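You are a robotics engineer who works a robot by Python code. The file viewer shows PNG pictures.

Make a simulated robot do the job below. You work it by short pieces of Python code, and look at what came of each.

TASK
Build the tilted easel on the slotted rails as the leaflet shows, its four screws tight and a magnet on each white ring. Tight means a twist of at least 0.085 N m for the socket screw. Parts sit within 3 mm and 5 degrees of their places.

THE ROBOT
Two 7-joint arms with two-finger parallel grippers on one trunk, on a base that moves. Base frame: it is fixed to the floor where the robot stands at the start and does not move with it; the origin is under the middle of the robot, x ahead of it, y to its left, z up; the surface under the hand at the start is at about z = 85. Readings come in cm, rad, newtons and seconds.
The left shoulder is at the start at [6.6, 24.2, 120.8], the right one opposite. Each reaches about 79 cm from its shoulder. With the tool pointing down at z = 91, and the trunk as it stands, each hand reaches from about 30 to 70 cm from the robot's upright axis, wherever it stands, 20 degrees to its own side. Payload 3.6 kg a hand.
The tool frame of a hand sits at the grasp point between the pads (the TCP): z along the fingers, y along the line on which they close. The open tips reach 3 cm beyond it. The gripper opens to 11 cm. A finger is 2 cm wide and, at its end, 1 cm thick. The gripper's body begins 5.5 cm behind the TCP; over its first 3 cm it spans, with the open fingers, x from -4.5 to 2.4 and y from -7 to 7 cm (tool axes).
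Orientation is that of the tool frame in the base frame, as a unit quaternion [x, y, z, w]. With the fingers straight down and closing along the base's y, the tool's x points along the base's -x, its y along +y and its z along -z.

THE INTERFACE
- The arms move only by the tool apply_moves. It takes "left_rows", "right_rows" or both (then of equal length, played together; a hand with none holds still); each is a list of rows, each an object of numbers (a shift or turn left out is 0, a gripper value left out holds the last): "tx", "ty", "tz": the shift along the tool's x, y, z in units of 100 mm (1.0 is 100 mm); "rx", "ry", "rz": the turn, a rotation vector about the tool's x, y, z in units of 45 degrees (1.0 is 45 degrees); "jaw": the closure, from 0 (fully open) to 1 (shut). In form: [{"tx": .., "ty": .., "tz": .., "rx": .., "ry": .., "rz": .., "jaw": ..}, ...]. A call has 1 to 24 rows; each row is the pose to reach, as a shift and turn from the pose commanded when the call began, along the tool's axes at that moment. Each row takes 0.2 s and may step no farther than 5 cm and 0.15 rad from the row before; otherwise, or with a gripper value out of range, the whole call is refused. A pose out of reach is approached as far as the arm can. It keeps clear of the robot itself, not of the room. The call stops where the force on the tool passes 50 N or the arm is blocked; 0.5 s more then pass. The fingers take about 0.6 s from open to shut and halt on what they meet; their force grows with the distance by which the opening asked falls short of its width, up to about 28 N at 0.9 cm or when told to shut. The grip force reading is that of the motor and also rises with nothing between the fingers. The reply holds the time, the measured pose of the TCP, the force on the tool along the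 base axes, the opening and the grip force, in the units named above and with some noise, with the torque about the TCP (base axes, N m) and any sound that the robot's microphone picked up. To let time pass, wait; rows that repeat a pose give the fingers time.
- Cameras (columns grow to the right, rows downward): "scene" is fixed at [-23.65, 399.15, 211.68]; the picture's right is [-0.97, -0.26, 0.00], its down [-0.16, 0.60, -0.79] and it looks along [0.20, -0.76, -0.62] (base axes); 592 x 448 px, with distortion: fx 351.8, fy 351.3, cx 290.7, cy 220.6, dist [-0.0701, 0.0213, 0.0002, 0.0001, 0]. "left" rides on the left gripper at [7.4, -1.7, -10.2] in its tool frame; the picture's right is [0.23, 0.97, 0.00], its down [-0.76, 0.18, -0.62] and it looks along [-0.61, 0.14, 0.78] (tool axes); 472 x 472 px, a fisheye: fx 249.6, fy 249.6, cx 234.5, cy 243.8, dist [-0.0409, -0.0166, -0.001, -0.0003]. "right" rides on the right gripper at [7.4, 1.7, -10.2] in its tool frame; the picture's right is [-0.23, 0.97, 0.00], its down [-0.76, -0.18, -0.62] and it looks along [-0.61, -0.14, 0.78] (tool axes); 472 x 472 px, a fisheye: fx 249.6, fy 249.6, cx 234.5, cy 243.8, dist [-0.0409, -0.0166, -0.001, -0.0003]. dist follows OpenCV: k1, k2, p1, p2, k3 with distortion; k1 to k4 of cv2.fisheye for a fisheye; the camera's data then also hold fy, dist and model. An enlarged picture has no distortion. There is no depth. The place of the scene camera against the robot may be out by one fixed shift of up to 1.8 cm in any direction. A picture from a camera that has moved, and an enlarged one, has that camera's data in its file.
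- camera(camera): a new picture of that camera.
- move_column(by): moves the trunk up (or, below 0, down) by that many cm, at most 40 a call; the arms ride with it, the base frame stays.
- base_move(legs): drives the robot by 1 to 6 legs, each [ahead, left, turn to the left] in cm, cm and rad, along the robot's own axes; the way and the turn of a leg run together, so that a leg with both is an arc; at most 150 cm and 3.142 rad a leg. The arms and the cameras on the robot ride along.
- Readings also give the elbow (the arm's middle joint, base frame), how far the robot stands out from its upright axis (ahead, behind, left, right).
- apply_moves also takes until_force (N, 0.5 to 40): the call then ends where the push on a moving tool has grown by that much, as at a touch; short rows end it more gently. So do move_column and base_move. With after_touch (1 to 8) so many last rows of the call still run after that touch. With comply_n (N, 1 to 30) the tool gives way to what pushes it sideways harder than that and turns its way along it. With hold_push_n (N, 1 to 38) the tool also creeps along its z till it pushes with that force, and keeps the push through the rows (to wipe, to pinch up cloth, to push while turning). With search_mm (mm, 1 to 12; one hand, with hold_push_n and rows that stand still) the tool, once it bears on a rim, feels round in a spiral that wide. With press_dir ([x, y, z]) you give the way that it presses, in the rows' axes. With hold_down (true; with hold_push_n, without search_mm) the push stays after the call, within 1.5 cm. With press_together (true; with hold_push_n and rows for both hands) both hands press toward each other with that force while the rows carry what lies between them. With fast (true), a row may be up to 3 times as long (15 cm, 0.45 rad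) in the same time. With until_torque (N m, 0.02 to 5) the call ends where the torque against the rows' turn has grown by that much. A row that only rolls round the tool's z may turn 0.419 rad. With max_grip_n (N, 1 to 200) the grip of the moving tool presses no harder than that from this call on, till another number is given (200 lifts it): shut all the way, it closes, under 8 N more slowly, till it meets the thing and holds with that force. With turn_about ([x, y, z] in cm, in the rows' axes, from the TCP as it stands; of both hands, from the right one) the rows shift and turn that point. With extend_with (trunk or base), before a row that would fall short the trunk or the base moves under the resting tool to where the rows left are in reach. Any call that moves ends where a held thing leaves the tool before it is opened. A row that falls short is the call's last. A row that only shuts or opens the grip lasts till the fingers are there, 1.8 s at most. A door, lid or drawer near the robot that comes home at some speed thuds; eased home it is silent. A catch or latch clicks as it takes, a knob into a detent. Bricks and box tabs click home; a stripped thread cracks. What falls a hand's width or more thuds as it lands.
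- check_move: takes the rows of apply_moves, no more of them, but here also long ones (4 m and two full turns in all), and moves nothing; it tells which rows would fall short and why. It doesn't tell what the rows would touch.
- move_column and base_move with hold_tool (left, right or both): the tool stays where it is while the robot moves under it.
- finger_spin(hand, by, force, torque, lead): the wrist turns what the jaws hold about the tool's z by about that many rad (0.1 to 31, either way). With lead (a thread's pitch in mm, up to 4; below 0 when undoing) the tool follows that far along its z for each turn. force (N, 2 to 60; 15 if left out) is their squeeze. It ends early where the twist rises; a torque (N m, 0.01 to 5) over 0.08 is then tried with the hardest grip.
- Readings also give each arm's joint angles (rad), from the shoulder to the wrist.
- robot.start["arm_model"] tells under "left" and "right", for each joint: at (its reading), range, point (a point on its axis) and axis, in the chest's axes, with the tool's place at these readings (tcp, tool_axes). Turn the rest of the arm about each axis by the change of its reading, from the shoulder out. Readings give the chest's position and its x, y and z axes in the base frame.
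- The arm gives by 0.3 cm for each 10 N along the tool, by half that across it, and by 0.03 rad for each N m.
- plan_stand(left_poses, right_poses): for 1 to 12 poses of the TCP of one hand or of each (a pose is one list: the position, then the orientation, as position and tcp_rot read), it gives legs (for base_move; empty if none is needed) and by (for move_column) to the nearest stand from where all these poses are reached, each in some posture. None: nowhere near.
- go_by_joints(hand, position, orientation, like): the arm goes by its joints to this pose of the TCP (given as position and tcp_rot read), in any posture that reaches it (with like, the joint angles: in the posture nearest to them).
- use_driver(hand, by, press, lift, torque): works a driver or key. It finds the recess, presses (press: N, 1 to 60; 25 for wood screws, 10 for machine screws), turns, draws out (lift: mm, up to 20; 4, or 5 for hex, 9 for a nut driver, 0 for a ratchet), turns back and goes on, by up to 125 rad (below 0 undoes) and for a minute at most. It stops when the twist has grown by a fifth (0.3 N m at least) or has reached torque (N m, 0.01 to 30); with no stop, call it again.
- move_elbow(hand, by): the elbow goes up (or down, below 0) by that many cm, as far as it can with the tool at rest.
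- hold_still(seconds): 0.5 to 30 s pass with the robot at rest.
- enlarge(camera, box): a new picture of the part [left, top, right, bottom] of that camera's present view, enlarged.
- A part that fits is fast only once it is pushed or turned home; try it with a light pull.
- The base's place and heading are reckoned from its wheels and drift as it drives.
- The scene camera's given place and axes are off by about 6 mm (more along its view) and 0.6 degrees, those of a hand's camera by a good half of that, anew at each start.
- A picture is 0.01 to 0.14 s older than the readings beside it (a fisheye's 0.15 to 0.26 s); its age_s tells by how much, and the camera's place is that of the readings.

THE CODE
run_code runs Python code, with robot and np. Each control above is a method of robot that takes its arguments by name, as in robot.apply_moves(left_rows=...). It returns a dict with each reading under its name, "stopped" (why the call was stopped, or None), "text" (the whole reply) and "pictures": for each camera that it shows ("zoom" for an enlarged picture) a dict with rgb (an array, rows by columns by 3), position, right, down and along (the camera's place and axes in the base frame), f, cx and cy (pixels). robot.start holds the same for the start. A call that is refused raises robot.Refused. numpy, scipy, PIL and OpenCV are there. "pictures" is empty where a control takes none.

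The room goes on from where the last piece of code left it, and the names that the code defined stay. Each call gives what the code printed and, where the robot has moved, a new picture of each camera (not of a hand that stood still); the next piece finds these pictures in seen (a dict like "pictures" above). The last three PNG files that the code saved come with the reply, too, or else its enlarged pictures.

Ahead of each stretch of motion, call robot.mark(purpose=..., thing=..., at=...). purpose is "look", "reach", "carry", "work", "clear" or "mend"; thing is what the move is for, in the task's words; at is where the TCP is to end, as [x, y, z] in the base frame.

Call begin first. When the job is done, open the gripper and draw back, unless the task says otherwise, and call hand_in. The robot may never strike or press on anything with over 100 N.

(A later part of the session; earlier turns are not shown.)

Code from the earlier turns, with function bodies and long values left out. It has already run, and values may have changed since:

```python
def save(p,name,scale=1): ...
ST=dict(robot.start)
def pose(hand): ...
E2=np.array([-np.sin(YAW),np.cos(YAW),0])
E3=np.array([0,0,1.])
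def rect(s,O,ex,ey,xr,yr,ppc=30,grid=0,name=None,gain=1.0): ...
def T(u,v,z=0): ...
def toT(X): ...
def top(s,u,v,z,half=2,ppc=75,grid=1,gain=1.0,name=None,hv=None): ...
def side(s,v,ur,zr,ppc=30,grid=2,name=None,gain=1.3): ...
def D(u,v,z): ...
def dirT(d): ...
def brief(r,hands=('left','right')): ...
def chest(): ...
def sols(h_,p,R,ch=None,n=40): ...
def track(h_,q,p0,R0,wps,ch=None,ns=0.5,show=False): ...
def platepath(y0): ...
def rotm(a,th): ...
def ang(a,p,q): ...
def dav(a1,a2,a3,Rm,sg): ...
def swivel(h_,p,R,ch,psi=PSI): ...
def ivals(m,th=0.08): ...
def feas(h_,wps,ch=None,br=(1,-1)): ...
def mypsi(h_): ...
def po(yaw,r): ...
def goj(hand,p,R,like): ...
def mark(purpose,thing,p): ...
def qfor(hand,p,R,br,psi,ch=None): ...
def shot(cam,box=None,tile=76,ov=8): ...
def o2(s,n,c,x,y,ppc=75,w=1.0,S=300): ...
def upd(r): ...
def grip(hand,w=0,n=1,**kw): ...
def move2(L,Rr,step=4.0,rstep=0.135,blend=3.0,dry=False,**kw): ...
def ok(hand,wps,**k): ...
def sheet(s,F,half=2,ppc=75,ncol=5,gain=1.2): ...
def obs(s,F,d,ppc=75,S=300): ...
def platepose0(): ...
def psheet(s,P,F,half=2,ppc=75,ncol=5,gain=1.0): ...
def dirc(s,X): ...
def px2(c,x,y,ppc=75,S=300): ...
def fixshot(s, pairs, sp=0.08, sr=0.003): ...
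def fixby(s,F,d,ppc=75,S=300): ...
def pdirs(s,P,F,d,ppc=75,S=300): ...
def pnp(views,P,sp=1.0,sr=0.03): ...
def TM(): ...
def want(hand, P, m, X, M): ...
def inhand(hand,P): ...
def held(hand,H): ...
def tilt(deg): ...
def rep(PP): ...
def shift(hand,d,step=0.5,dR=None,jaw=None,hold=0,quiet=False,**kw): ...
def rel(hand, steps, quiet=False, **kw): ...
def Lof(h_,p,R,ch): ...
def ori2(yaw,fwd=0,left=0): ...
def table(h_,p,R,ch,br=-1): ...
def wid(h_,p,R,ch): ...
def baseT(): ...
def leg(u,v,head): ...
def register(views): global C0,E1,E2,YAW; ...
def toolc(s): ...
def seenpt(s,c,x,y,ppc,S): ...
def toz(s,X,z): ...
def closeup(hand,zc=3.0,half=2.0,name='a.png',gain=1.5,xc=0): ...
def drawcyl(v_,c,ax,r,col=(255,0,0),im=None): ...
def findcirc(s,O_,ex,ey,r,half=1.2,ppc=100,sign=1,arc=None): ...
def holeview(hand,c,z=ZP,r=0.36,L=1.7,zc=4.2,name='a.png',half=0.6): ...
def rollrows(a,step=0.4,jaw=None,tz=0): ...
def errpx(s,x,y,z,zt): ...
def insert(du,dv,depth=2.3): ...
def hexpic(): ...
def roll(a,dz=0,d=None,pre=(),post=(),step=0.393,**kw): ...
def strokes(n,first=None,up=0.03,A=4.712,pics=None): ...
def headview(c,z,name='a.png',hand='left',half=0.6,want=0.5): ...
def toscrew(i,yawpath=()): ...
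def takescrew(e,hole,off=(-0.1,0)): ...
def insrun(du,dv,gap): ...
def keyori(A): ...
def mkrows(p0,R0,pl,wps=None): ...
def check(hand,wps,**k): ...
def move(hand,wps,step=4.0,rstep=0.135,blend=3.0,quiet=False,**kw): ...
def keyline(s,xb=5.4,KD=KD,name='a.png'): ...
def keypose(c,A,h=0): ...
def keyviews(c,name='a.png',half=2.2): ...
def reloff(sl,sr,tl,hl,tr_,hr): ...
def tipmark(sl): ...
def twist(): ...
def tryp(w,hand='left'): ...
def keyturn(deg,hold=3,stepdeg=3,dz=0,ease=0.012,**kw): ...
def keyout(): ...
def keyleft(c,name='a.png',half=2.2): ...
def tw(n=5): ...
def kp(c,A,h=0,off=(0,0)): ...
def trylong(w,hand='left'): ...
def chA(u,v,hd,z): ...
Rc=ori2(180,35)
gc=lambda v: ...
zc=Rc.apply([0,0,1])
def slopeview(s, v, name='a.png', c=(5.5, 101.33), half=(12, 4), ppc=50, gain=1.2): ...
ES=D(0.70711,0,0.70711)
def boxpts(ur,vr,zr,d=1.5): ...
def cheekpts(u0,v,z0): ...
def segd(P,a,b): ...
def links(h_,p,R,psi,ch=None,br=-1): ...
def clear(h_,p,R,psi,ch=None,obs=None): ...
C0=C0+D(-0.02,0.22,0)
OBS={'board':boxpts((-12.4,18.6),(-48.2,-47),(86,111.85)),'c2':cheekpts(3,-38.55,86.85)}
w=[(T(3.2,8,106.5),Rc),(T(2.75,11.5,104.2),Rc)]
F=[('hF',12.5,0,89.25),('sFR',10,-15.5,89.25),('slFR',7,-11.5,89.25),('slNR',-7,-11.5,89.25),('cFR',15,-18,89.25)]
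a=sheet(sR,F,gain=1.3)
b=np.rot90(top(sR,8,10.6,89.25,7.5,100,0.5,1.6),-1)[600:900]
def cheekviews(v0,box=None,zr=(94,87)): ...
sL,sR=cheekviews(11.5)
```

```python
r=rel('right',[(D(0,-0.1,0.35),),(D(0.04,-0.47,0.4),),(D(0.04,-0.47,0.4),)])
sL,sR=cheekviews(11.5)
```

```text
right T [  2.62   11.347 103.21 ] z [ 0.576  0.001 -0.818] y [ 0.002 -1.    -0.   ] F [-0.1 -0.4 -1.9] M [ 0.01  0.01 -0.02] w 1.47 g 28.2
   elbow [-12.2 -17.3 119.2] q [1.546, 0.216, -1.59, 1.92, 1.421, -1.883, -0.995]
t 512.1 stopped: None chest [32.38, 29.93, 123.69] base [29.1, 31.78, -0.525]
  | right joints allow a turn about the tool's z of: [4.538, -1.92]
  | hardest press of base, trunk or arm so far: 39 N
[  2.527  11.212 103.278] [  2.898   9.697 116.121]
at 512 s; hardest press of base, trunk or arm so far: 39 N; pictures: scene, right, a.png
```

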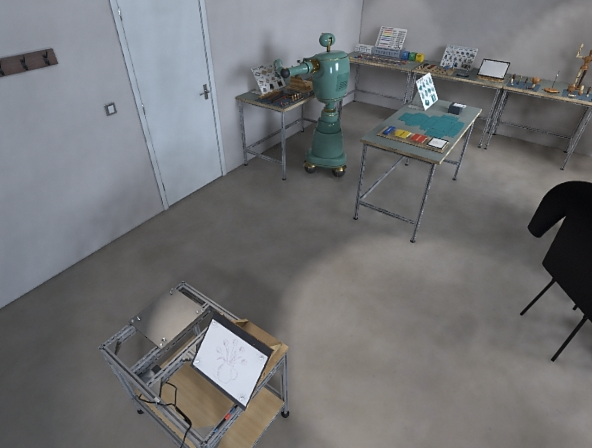

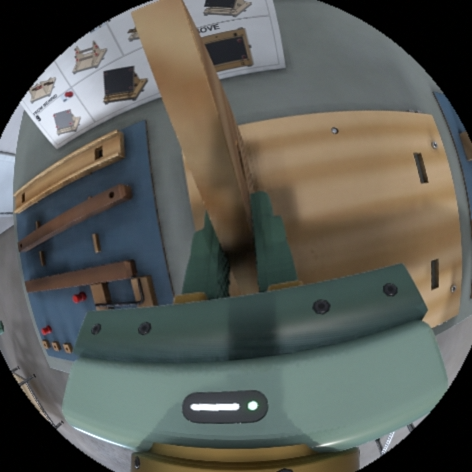

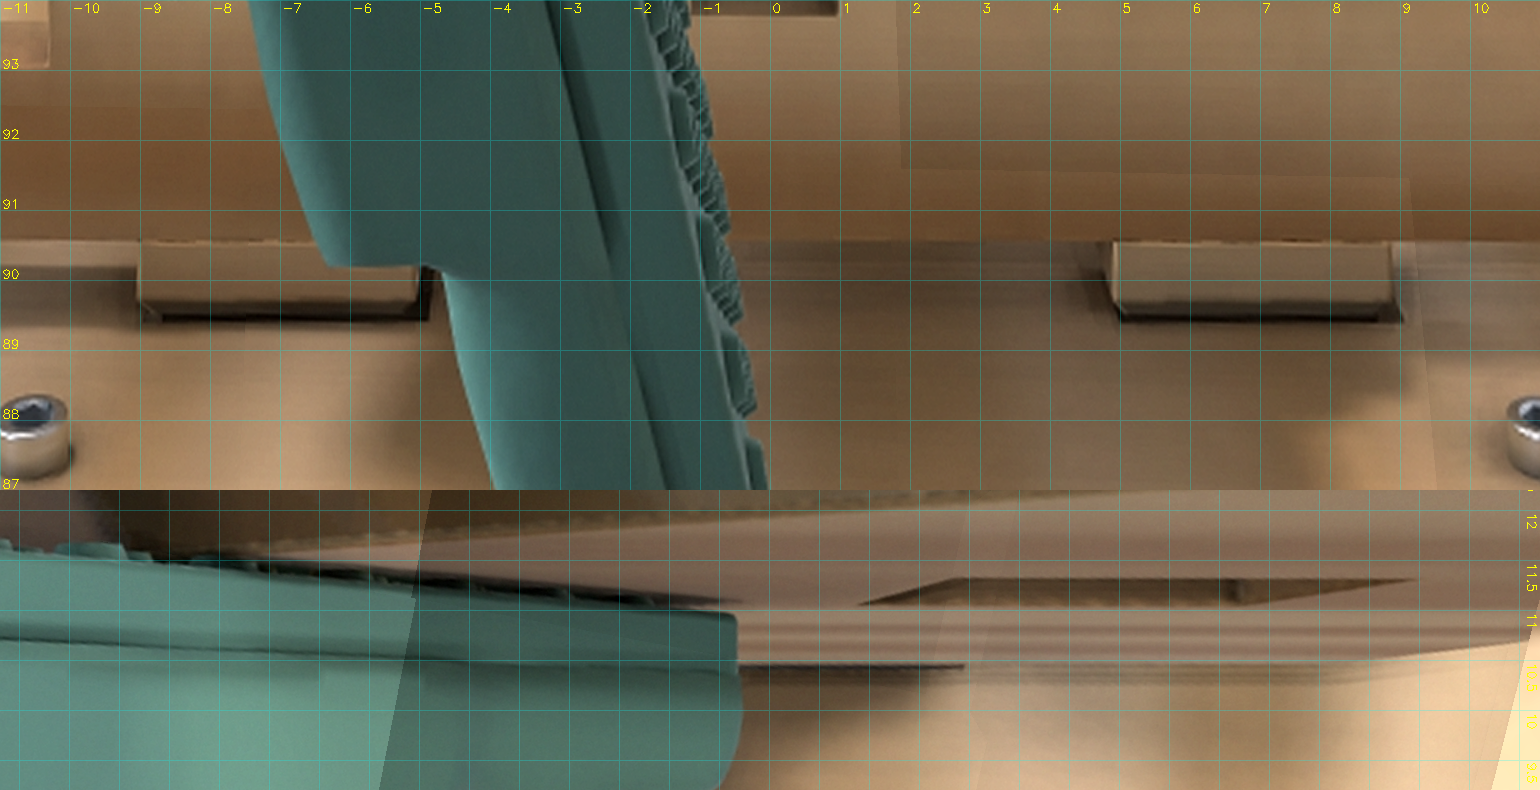

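```python
r=rel('right',[(D(0.13,0,z),) for z in(-0.05,-0.25,-0.55,-0.85,-1.1,-1.3,-1.45)],until_force=9)
sL,sR=cheekviews(11.5)
```

```text
right T [  2.666  11.365 102.24 ] z [ 0.579  0.003 -0.815] y [ 0.005 -1.     0.   ] F [ 1.4 -1.1  5.8] M [-0.06  0.1  -0.06] w 1.47 g 28.1
   elbow [-12.2 -17.1 118.3] q [1.522, 0.213, -1.604, 1.909, 1.382, -1.868, -1.004]
t 513.8 stopped: None chest [32.25, 29.92, 123.72] base [29.11, 31.78, -0.527]
  | right joints allow a turn about the tool's z of: [4.712, -2.094]
  | hardest press of base, trunk or arm so far: 39 N
[  2.646  11.181 102.045] [  3.009   9.687 114.89 ]
at 514 s; hardest press of base, trunk or arm so far: 39 N; pictures: scene, right, a.png
```

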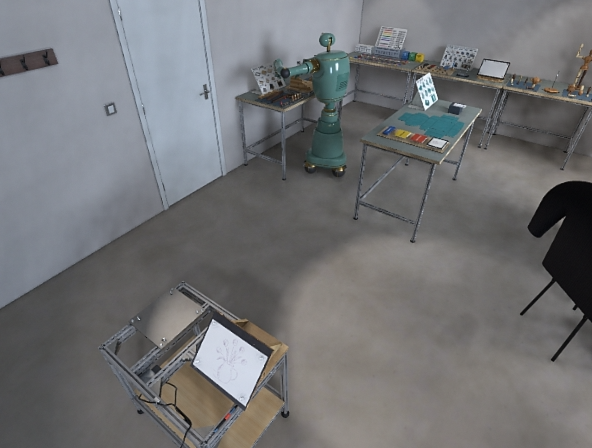

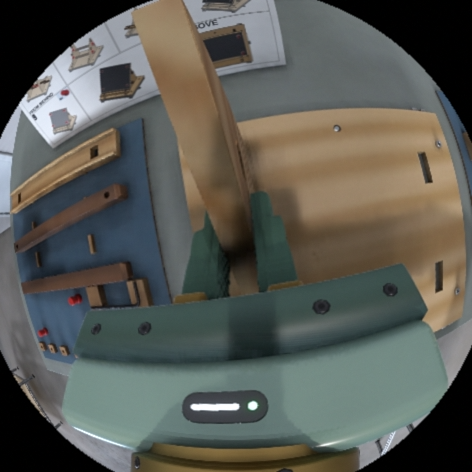

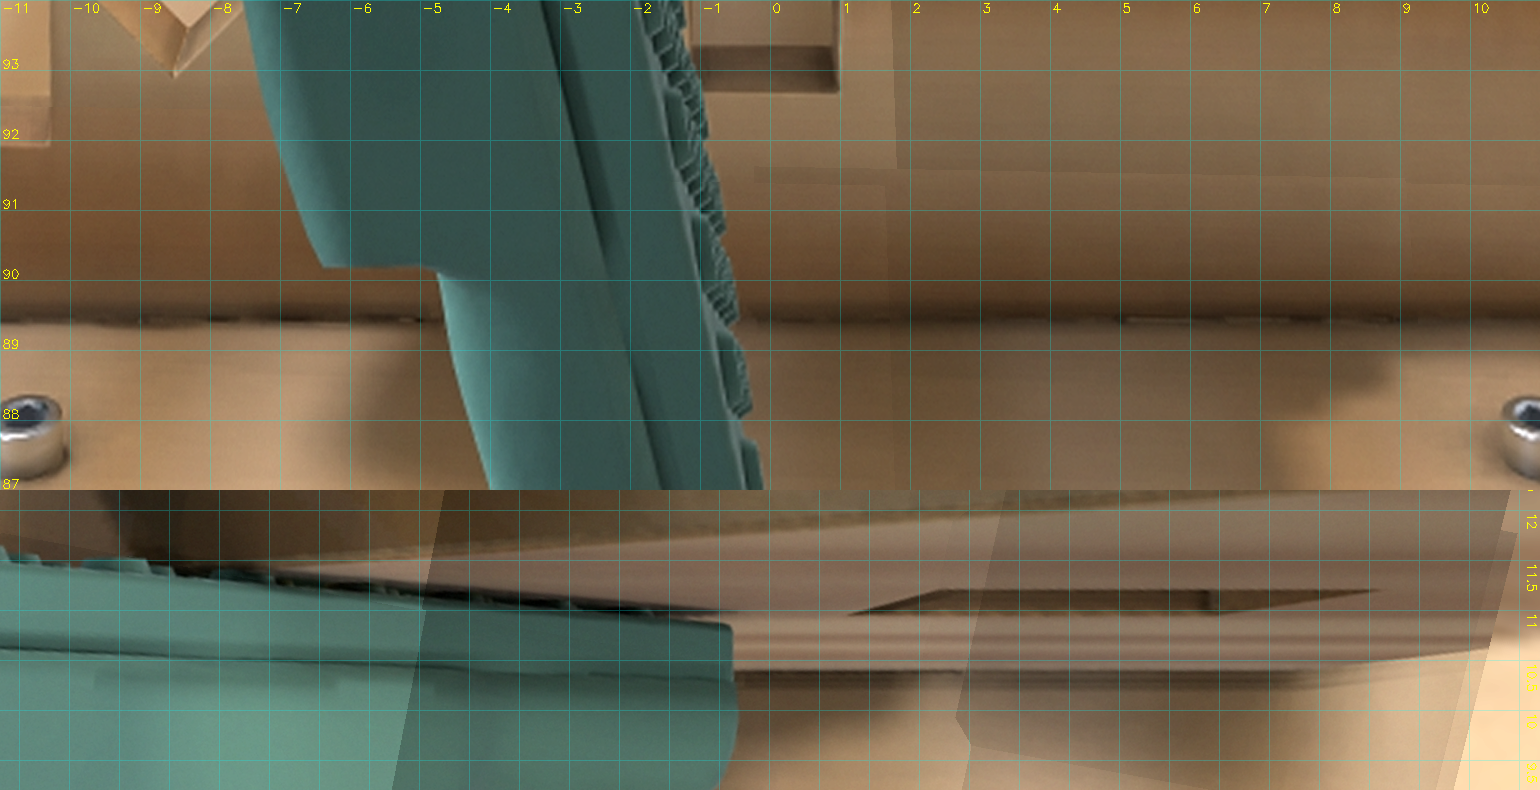

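```python
OBS['c1']=cheekpts(0,11.5,89.25)
print(mypsi('right'))
for psi in range(20,140,15): print(psi,clear('right',gc(-38.54),Rc,psi))
p0,R0=pose('right')
w=[(p0-zc*6.5,Rc),(T(0,-10,107.5),Rc),(gc(-38.54)-zc*7,Rc),(gc(-38.54),Rc)]
_,_,Q=track('right',np.array(ST['right_joint angles']),p0,R0,w,show=True);tryp(w,'right')
```

```text
90.0
20 (array([-29., -28., 103.]), np.float64(0.13), {'board': [np.float64(25.4), np.float64(9.0), np.float64(8.5)], 'c2': [np.float64(23.6), np.float64(18.0), np.float64(8.2)], 'c1': [np.float64(41.1), np.float64(42.7), np.float64(49.5)]})
35 (array([-32., -32., 105.]), np.float64(0.19), {'board': [np.float64(24.7), np.float64(9.0), np.float64(8.5)], 'c2': [np.float64(25.5), np.float64(18.0), np.float64(8.2)], 'c1': [np.float64(43.7), np.float64(47.2), np.float64(49.5)]})
50 (array([-33., -34., 108.]), np.float64(0.23), {'board': [np.float64(24.3), np.float64(9.0), np.float64(8.5)], 'c2': [np.float64(28.3), np.float64(18.0), np.float64(8.2)], 'c1': [np.float64(45.2), np.float64(50.8), np.float64(49.5)]})
65 (array([-34., -37., 112.]), np.float64(0.25), {'board': [np.float64(24.1), np.float64(9.0), np.float64(8.5)], 'c2': [np.float64(31.5), np.float64(18.0), np.float64(8.2)], 'c1': [np.float64(45.7), np.float64(51.3), np.float64(49.5)]})
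80 (array([-34., -38., 117.]), np.float64(0.26), {'board': [np.float64(24.1), np.float64(9.0), np.float64(8.5)], 'c2': [np.float64(34.9), np.float64(18.0), np.float64(8.2)], 'c1': [np.float64(45.7), np.float64(51.3), np.float64(49.5)]})
95 (array([-34., -39., 121.]), np.float64(0.25), {'board': [np.float64(24.7), np.float64(9.0), np.float64(8.5)], 'c2': [np.float64(38.3), np.float64(18.0), np.float64(8.2)], 'c1': [np.float64(45.7), np.float64(51.3), np.float64(49.5)]})
110 (array([-32., -38., 126.]), np.float64(0.2), {'board': [np.float64(25.8), np.float64(9.0), np.float64(8.5)], 'c2': [np.float64(41.3), np.float64(18.0), np.float64(8.2)], 'c1': [np.float64(45.7), np.float64(51.3), np.float64(49.5)]})
125 (array([-30., -37., 130.]), np.float64(-0.1), {'board': [np.float64(27.2), np.float64(9.0), np.float64(8.5)], 'c2': [np.float64(44.0), np.float64(18.0), np.float64(8.2)], 'c1': [np.float64(45.7), np.float64(51.3), np.float64(49.5)]})
0.3 [ 1.56  0.22 -1.59  1.96  1.45 -1.91 -0.95] e 0.000 elb [-12. -17. 120.]
1.0 [ 1.64  0.24 -1.57  2.05  1.58 -1.98 -0.87] e 0.000 elb [-12. -18. 122.]
2.1 [ 1.49  0.99 -1.38  2.24  1.46 -1.64 -1.55] e 0.000 elb [-27. -36. 120.]
3.2 [ 1.33  1.34 -1.29  1.65  1.68 -1.08 -2.67] e 0.000 elb [-37. -39. 121.]
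4.0 [ 1.26  1.21 -1.29  1.49  1.62 -0.98 -2.74] e 0.000 elb [-34. -39. 119.]
17 every row is in reach
at 514 s; hardest press of base, trunk or arm so far: 39 N; pictures: scene
```

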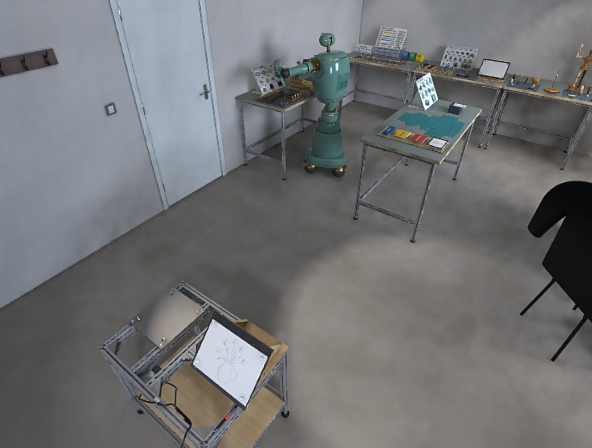

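```python
mark('clear','first cheek',p0-zc*6.5);grip('right',3.5)
mark('reach','second cheek',gc(-38.54))
move('right',w[:3])
print(mypsi('right'),clear('right',*pose('right'),mypsi('right')))
s=shot('right',[150,10,360,300],tile=100);s['tcp']=toolc(s);print(toT(s['tcp'][0]),toT(s['position']))
im=rect(s,T(5.5,0,101.33),E2,ES,(-34,-43),(12.5,-14),ppc=50,grid=1,name='a.png',gain=1.2)
```

```text
right T [  2.699  11.335 102.2  ] z [ 0.578 -0.001 -0.816] y [ 0.001 -1.     0.001] F [-0.8 -1.   0.4] M [-0.02  0.02  0.04] w 3.48 g 0.1
   elbow [-12.2 -17.4 118.4] q [1.522, 0.216, -1.604, 1.911, 1.382, -1.864, -1.004]
t 514.7 stopped: None chest [32.39, 30.03, 123.61] base [29.11, 31.78, -0.525]
  | right joints allow a turn about the tool's z of: [4.712, -2.094]
  | hardest press of base, trunk or arm so far: 39 N
right T [  1.563 -38.402 104.59 ] z [ 0.572 -0.001 -0.82 ] y [ 0.003 -1.     0.003] F [ 0.2 -1.   0.3] M [ 0.02  0.01 -0.01] w 3.48 g 0.0
   elbow [-38.2 -39.3 121.3] q [1.351, 1.372, -1.288, 1.686, 1.7, -1.098, -2.674]
t 518.3 stopped: None chest [32.38, 30.02, 123.61] base [29.11, 31.78, -0.525]
  | right joints allow a turn about the tool's z of: [5.585, -0.349]
  | hardest press of base, trunk or arm so far: 39 N
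85.0 (array([-38., -39., 121.]), np.float64(0.33), {'board': [np.float64(28.4), np.float64(12.0), np.float64(8.6)], 'c2': [np.float64(40.8), np.float64(24.5), np.float64(14.7)], 'c1': [np.float64(45.5), np.float64(53.3), np.float64(50.3)]})
[  1.512 -38.472 104.665] [  1.955 -39.955 117.509]
at 518 s; hardest press of base, trunk or arm so far: 39 N; pictures: scene, right, a.png
```

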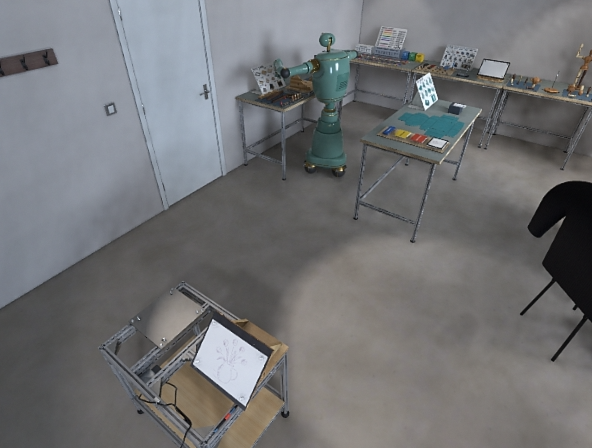

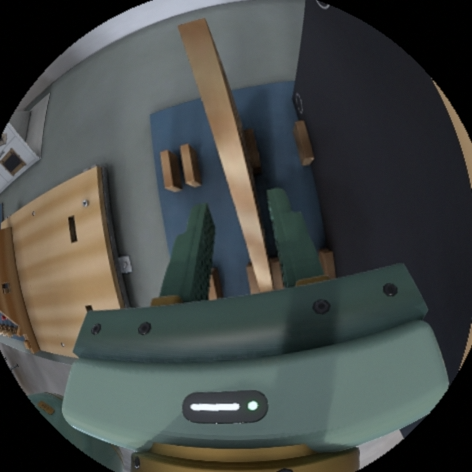

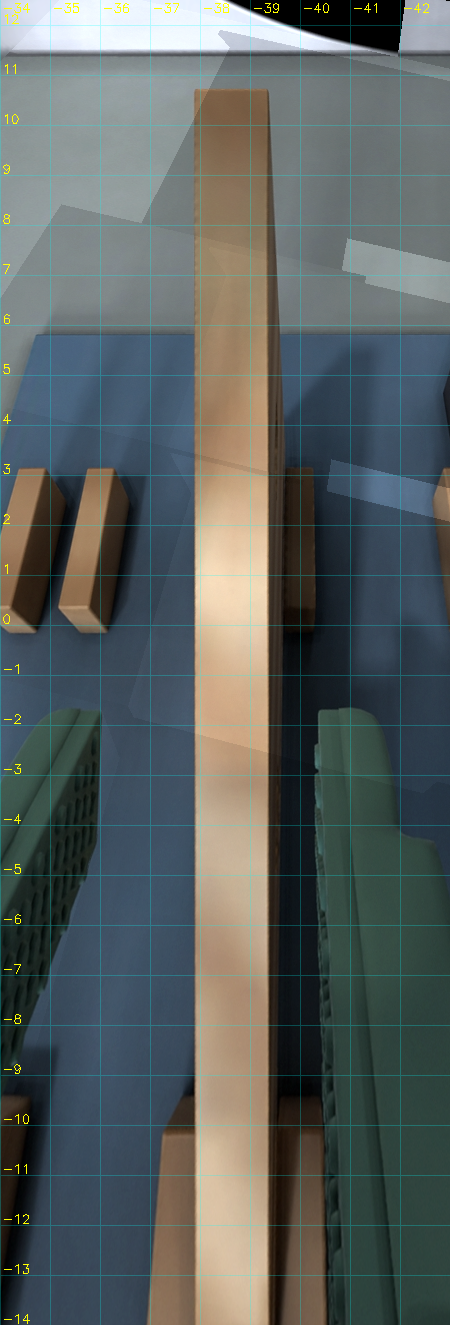

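```python
d=D(5.7,0,99.6)-D(1.512,0,104.665)
rel('right',[(d*f,) for f in(0.25,0.6,0.88,1.0)],quiet=True)
grip('right',0)
s=shot('right',[150,10,360,300],tile=100);s['tcp']=toolc(s);print(toT(s['tcp'][0]),toT(s['position']))
im=rect(s,T(5.5,0,101.33),E2,ES,(-34,-43),(12.5,-6),ppc=50,grid=1,name='a.png',gain=1.2)
```

```text
right T [  5.847 -38.533  99.76 ] z [ 0.571 -0.004 -0.821] y [ 0.    -1.     0.005] F [-0.6  0.3  0.9] M [ 0.02 -0.02 -0.01] w 1.47 g 28.1
   elbow [-33.7 -38.3 118.9] q [1.286, 1.206, -1.302, 1.482, 1.634, -0.998, -2.751]
t 520.0 stopped: None chest [32.38, 30.01, 123.61] base [29.11, 31.78, -0.525]
  | right joints allow a turn about the tool's z of: [5.76, -0.175]
  | hardest press of base, trunk or arm so far: 39 N
[  5.875 -38.607  99.664] [  6.325 -40.085 112.509]
at 520 s; hardest press of base, trunk or arm so far: 39 N; pictures: scene, right, a.png
```

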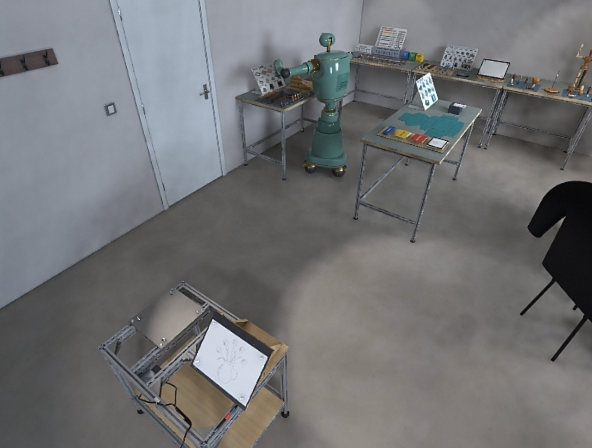

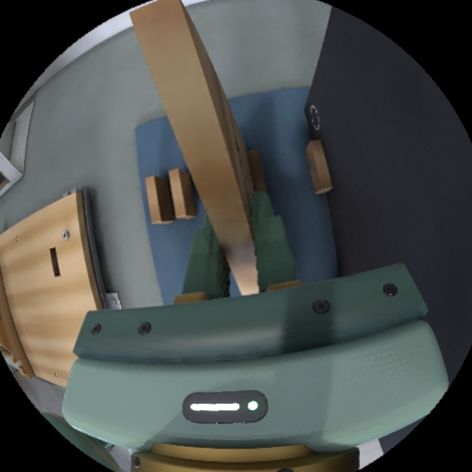

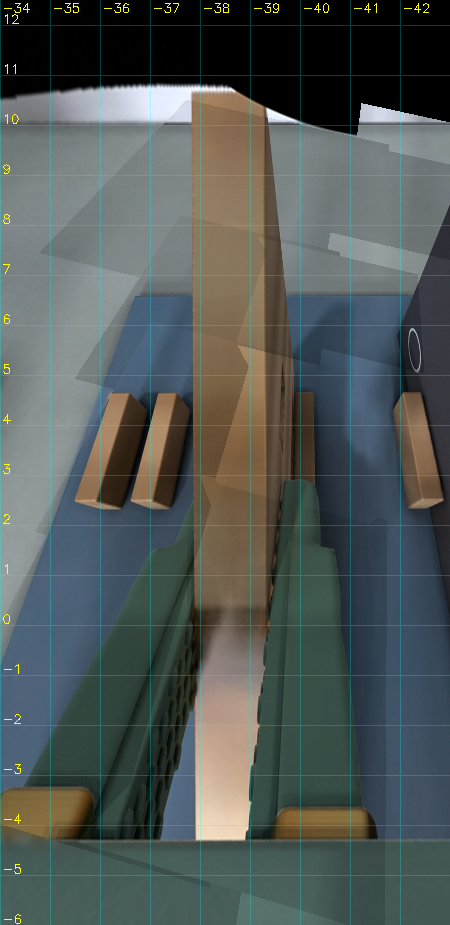

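```python
p0,R0=pose('right');mark('carry','second cheek',T(2.85,-11.5,102))
w=[(p0+E3*6.8,Rc),(T(3.2,-15,106.3),Rc),(T(2.85,-11.2,103.7),Rc)];tryp(w,'right')
move('right',w,step=3.5,blend=2.0)
def cheekviews2(name='a.png'):
    sL=shot('left',[150,215,260,285],tile=55);sR=shot('right',[200,130,320,270],tile=60);sR['tcp']=toolc(sR);print(toT(sR['tcp'][0]),toT(sR['position']))
    a=side(sL,-10.75,(-15,7),(96,87),70,1);b=np.rot90(top(sR,7,-12.3,89.25,7.7,100,0.5,1.6),-1)[620:920]
    save(np.vstack([a,b[:,:a.shape[1]]]),name);return sL,sR
sL,sR=cheekviews2()
```

```text
10 every row is in reach 
right T [  2.365 -11.216 103.79 ] z [ 0.575  0.003 -0.818] y [-0.003 -1.    -0.006] F [-0.9  0.6 -1.7] M [-0.01 -0.    0.01] w 1.47 g 27.6
   elbow [-25.4 -34.7 118.8] q [1.457, 0.923, -1.449, 2.145, 1.342, -1.543, -1.571]
t 522.7 stopped: None chest [32.39, 29.89, 123.5] base [29.11, 31.78, -0.527]
  | right joints allow a turn about the tool's z of: [4.538, -1.396]
  | hardest press of base, trunk or arm so far: 39 N
[  2.574 -11.256 103.801] [  2.977 -12.87  116.631]
at 523 s; hardest press of base, trunk or arm so far: 39 N; pictures: scene, right, a.png
```

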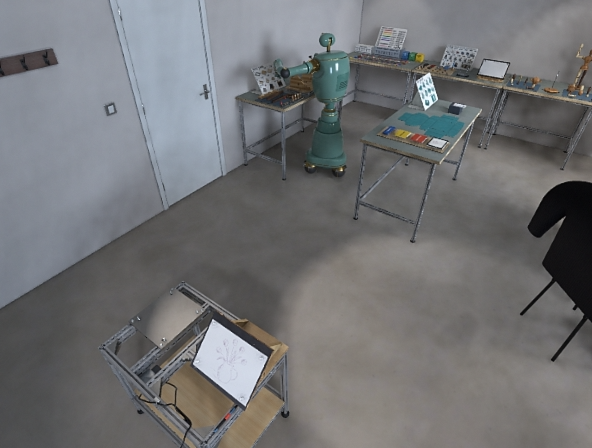

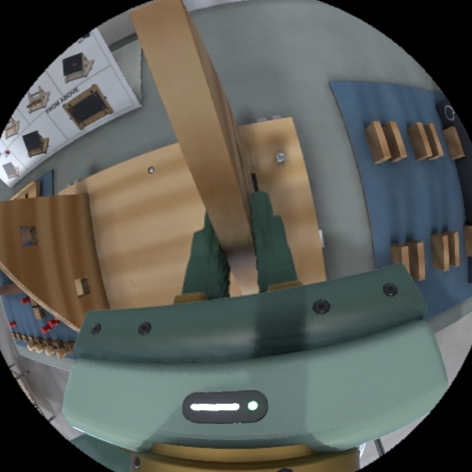

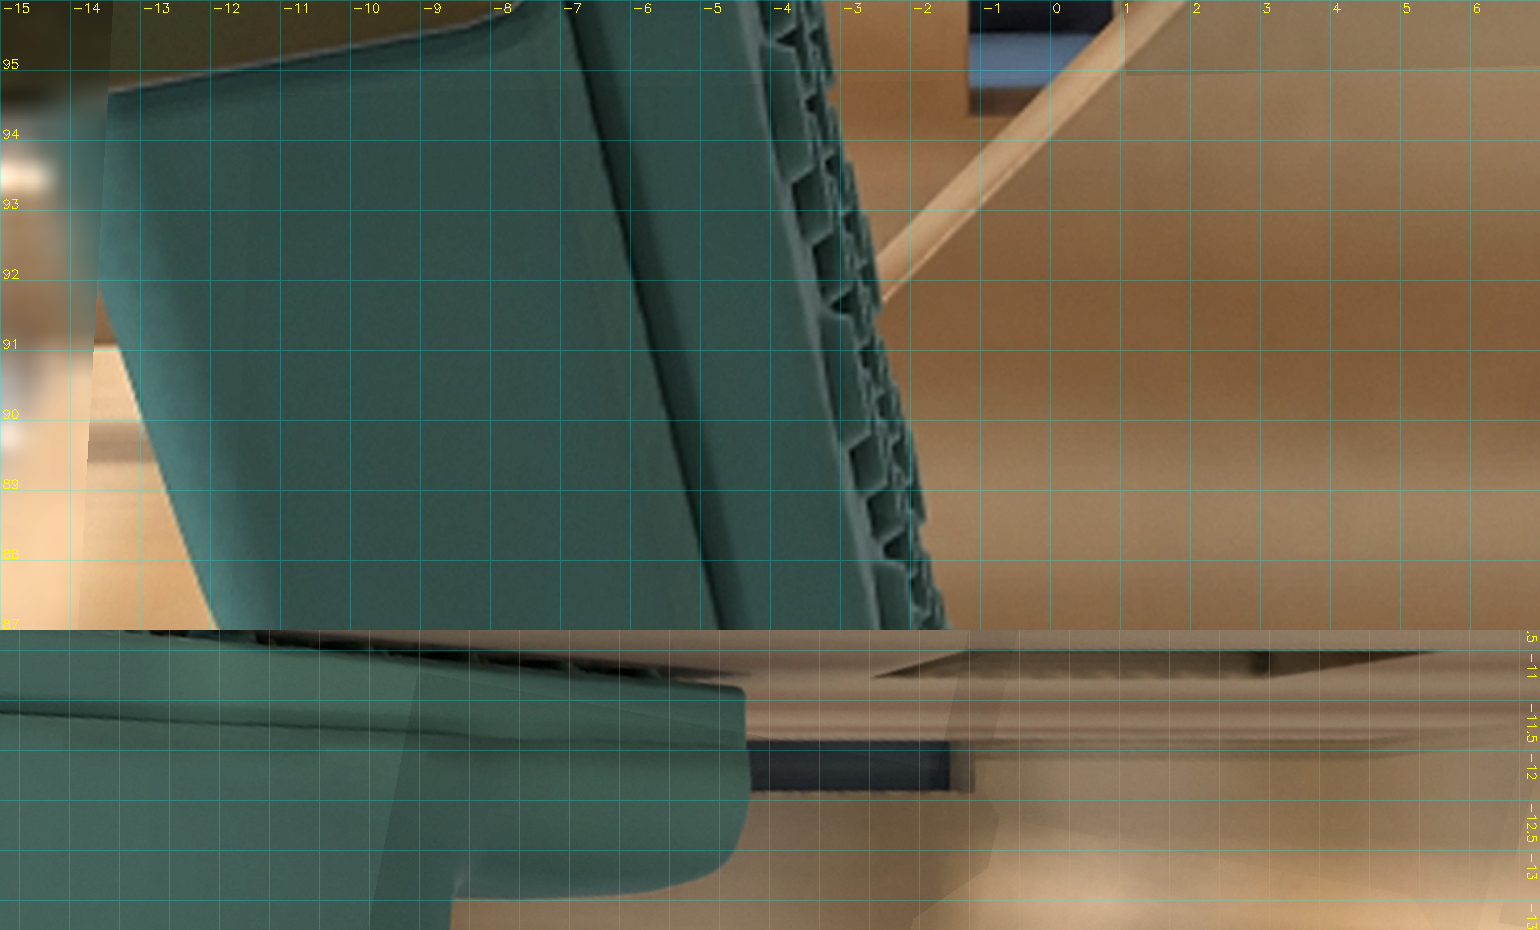

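```python
def settle(): return upd(robot.hold_still(seconds=0.5))
r=settle();brief(None,('right',))
def strip(v0=-12.3,name='a.png'):
    sR=shot('right',[200,130,320,270],tile=60);sR['tcp']=toolc(sR);print(toT(sR['tcp'][0]),toT(sR['position']))
    save(np.rot90(top(sR,7,v0,89.25,7.7,100,0.5,1.6),-1)[620:920].copy(),name);return sR
sR=strip()
```

```text
right T [  2.428 -11.213 103.75 ] z [ 0.575  0.003 -0.818] y [-0.003 -1.    -0.006] F [ 0.1  0.1 -0.8] M [-0.01 -0.   -0.01] w 1.47 g 27.9
   elbow [-25.5 -34.6 119. ] q [1.457, 0.923, -1.449, 2.143, 1.344, -1.543, -1.573]
[  2.702 -11.329 103.87 ] [  3.138 -12.927 116.7  ]
at 523 s; hardest press of base, trunk or arm so far: 39 N; pictures: scene, a.png
```

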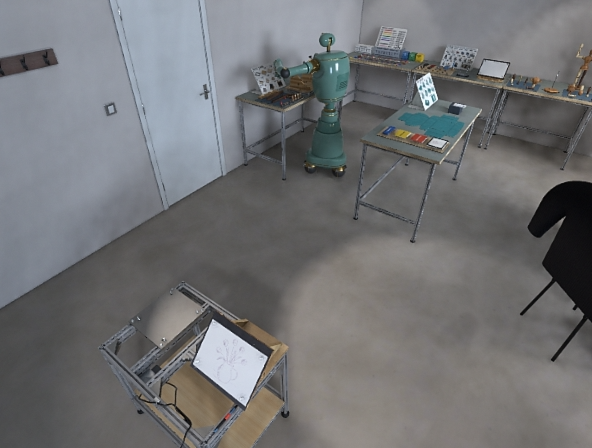

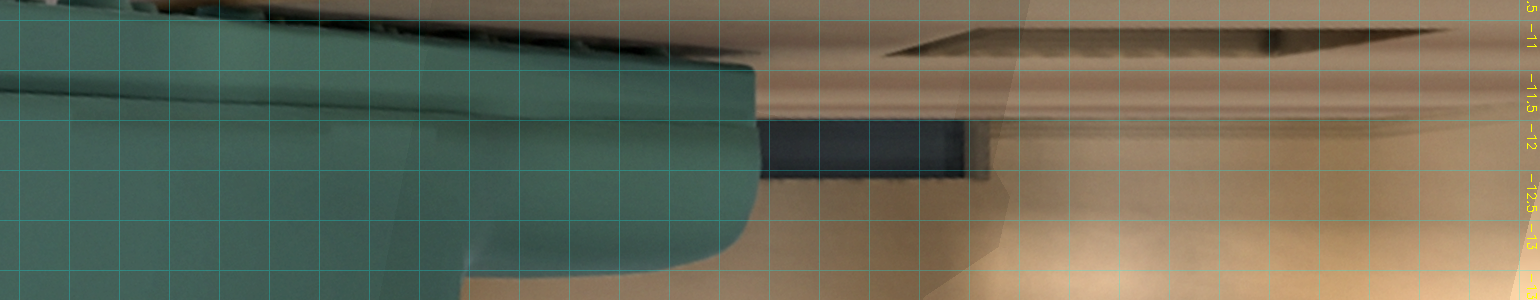

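```python
r=rel('right',[(D(0.25,-0.3,-0.25),),(D(0.37,-0.44,-0.45),),(D(0.37,-0.44,-0.45),),(D(0.37,-0.44,-0.45),)])
sR=strip()
```

```text
right T [  2.846 -11.525 103.18 ] z [ 0.575  0.003 -0.818] y [-0.003 -1.    -0.006] F [-0.3  0.7 -1.9] M [ 0.01  0.01 -0.03] w 1.47 g 27.9
   elbow [-25.7 -34.9 118.6] q [1.445, 0.927, -1.447, 2.124, 1.33, -1.52, -1.599]
t 524.0 stopped: None chest [32.4, 29.89, 123.5] base [29.11, 31.78, -0.525]
  | right joints allow a turn about the tool's z of: [4.712, -1.396]
  | hardest press of base, trunk or arm so far: 39 N
[  3.009 -11.721 103.301] [  3.461 -13.328 116.13 ]
at 524 s; hardest press of base, trunk or arm so far: 39 N; pictures: scene, right, a.png
```

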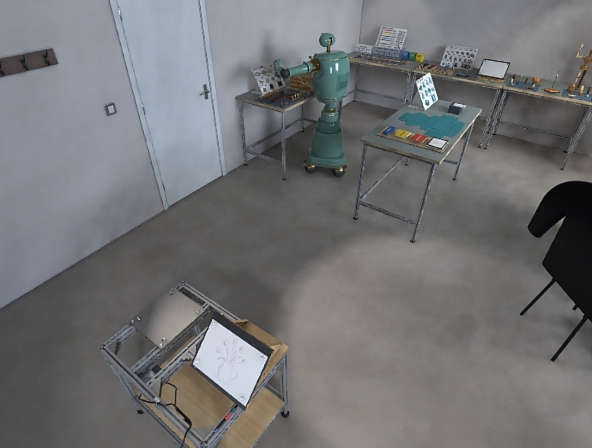

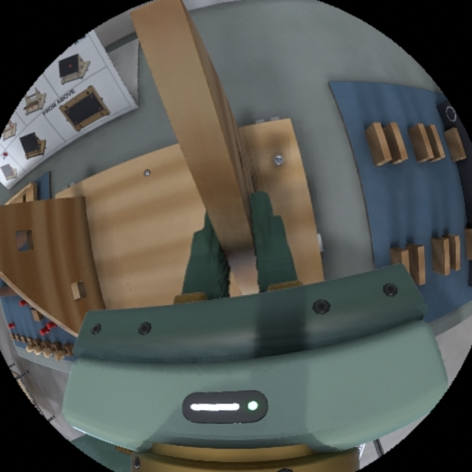

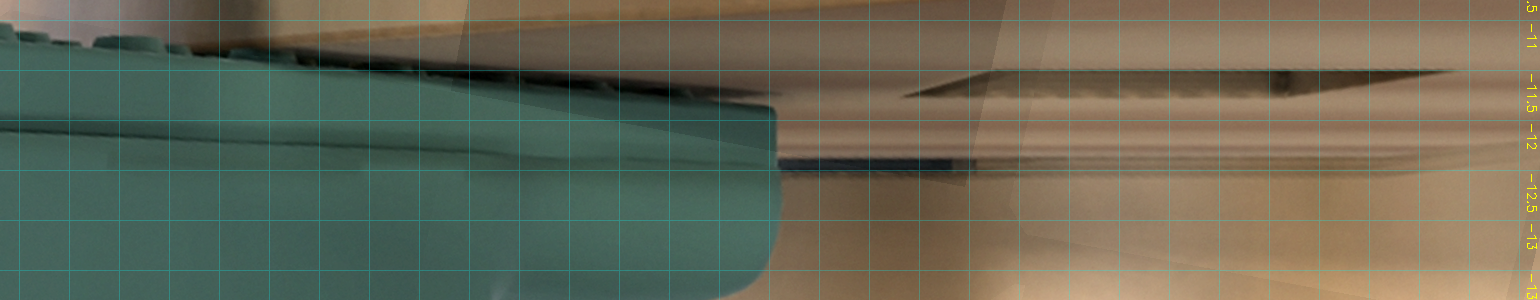

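```python
r=rel('right',[(D(0,-0.06,z),) for z in(-0.15,-0.35,-0.65,-0.95,-1.2,-1.4,-1.55)],until_force=9)
sR=strip()
sL=shot('left',[140,215,260,285],tile=60);side(sL,-10.75,(-16,4),(97,87),70,1,'b.png')
```

```text
right T [  2.866 -11.635 102.2  ] z [ 0.57   0.002 -0.822] y [ 0.002 -1.    -0.001] F [-3.3 -0.8  1.1] M [-0.04  0.13 -0.02] w 1.47 g 28.8
   elbow [-25.5 -34.7 118.1] q [1.422, 0.922, -1.456, 2.114, 1.3, -1.506, -1.604]
t 526.1 stopped: stopped in row 7 (right hand): the force on the tool changed by as much as was asked; the commanded pose now lies on the row's line, as far along as the tool got chest [32.35, 29.92, 123.5] base [29.11, 31.78, -0.525]
  | right joints allow a turn about the tool's z of: [4.712, -1.396]
  | hardest press of base, trunk or arm so far: 39 N
  | stopped in row 7 (right hand): the force on the tool changed by as much as was asked; the commanded pose now lies on the row's line, as far along as the tool got
[  2.921 -11.628 102.268] [  3.425 -13.202 115.099]
at 526 s; hardest press of base, trunk or arm so far: 39 N; pictures: scene, right, a.png, b.png
```

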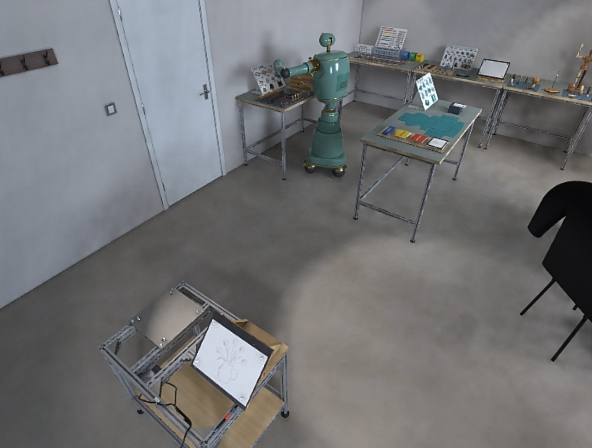

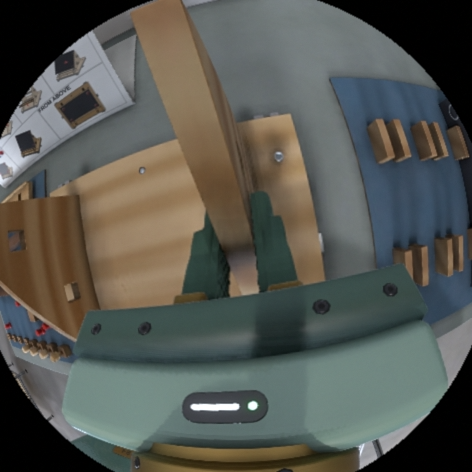

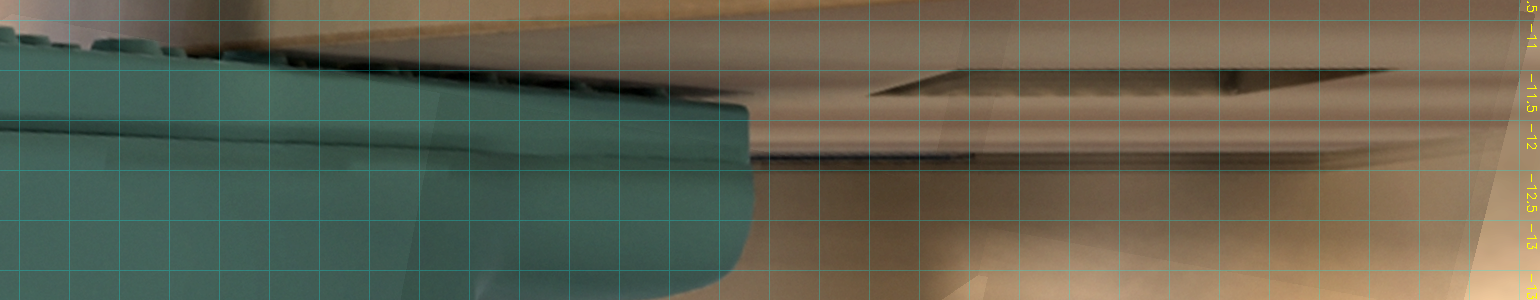

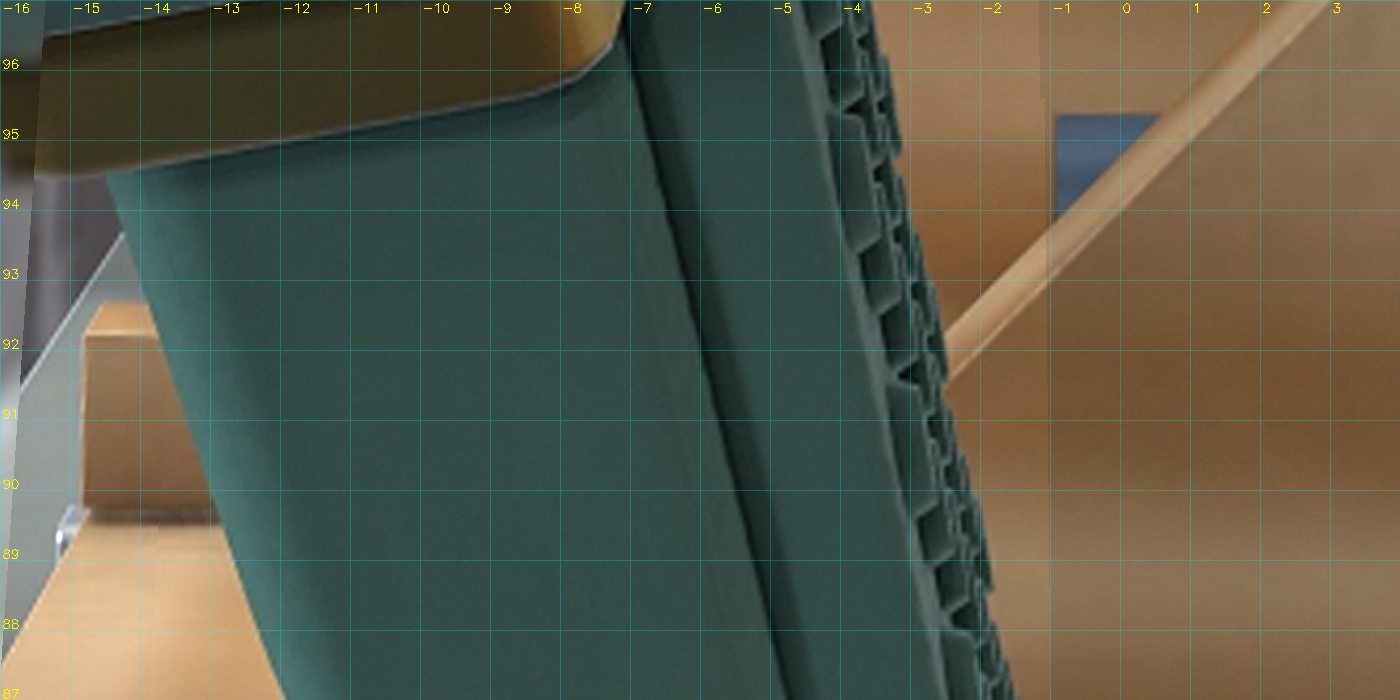

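```python
r=rel('right',[(D(-0.07,0,-0.12),),(D(-0.07,0,-0.28),)],until_force=8)
sL=shot('left',[130,0,400,190],tile=68);sL['tcp']=toolc(sL);print(toT(sL['position']))
top(sL,5,42,88,19,30,grid=1,gain=1.2,name='a.png')
```

```text
right T [  2.771 -11.639 102.22 ] z [ 0.575  0.003 -0.818] y [ 0.002 -1.    -0.002] F [-3.1 -1.2  3.3] M [-0.04  0.04 -0.01] w 1.47 g 28.2
   elbow [-25.5 -34.7 118.2] q [1.417, 0.923, -1.456, 2.119, 1.288, -1.503, -1.6]
t 526.7 stopped: None chest [32.21, 30.07, 123.6] base [29.11, 31.78, -0.525]
  | right joints allow a turn about the tool's z of: [4.712, -1.396]
  | hardest press of base, trunk or arm so far: 39 N
[ -2.186  53.365 112.414]
at 527 s; hardest press of base, trunk or arm so far: 39 N; pictures: scene, a.png
```

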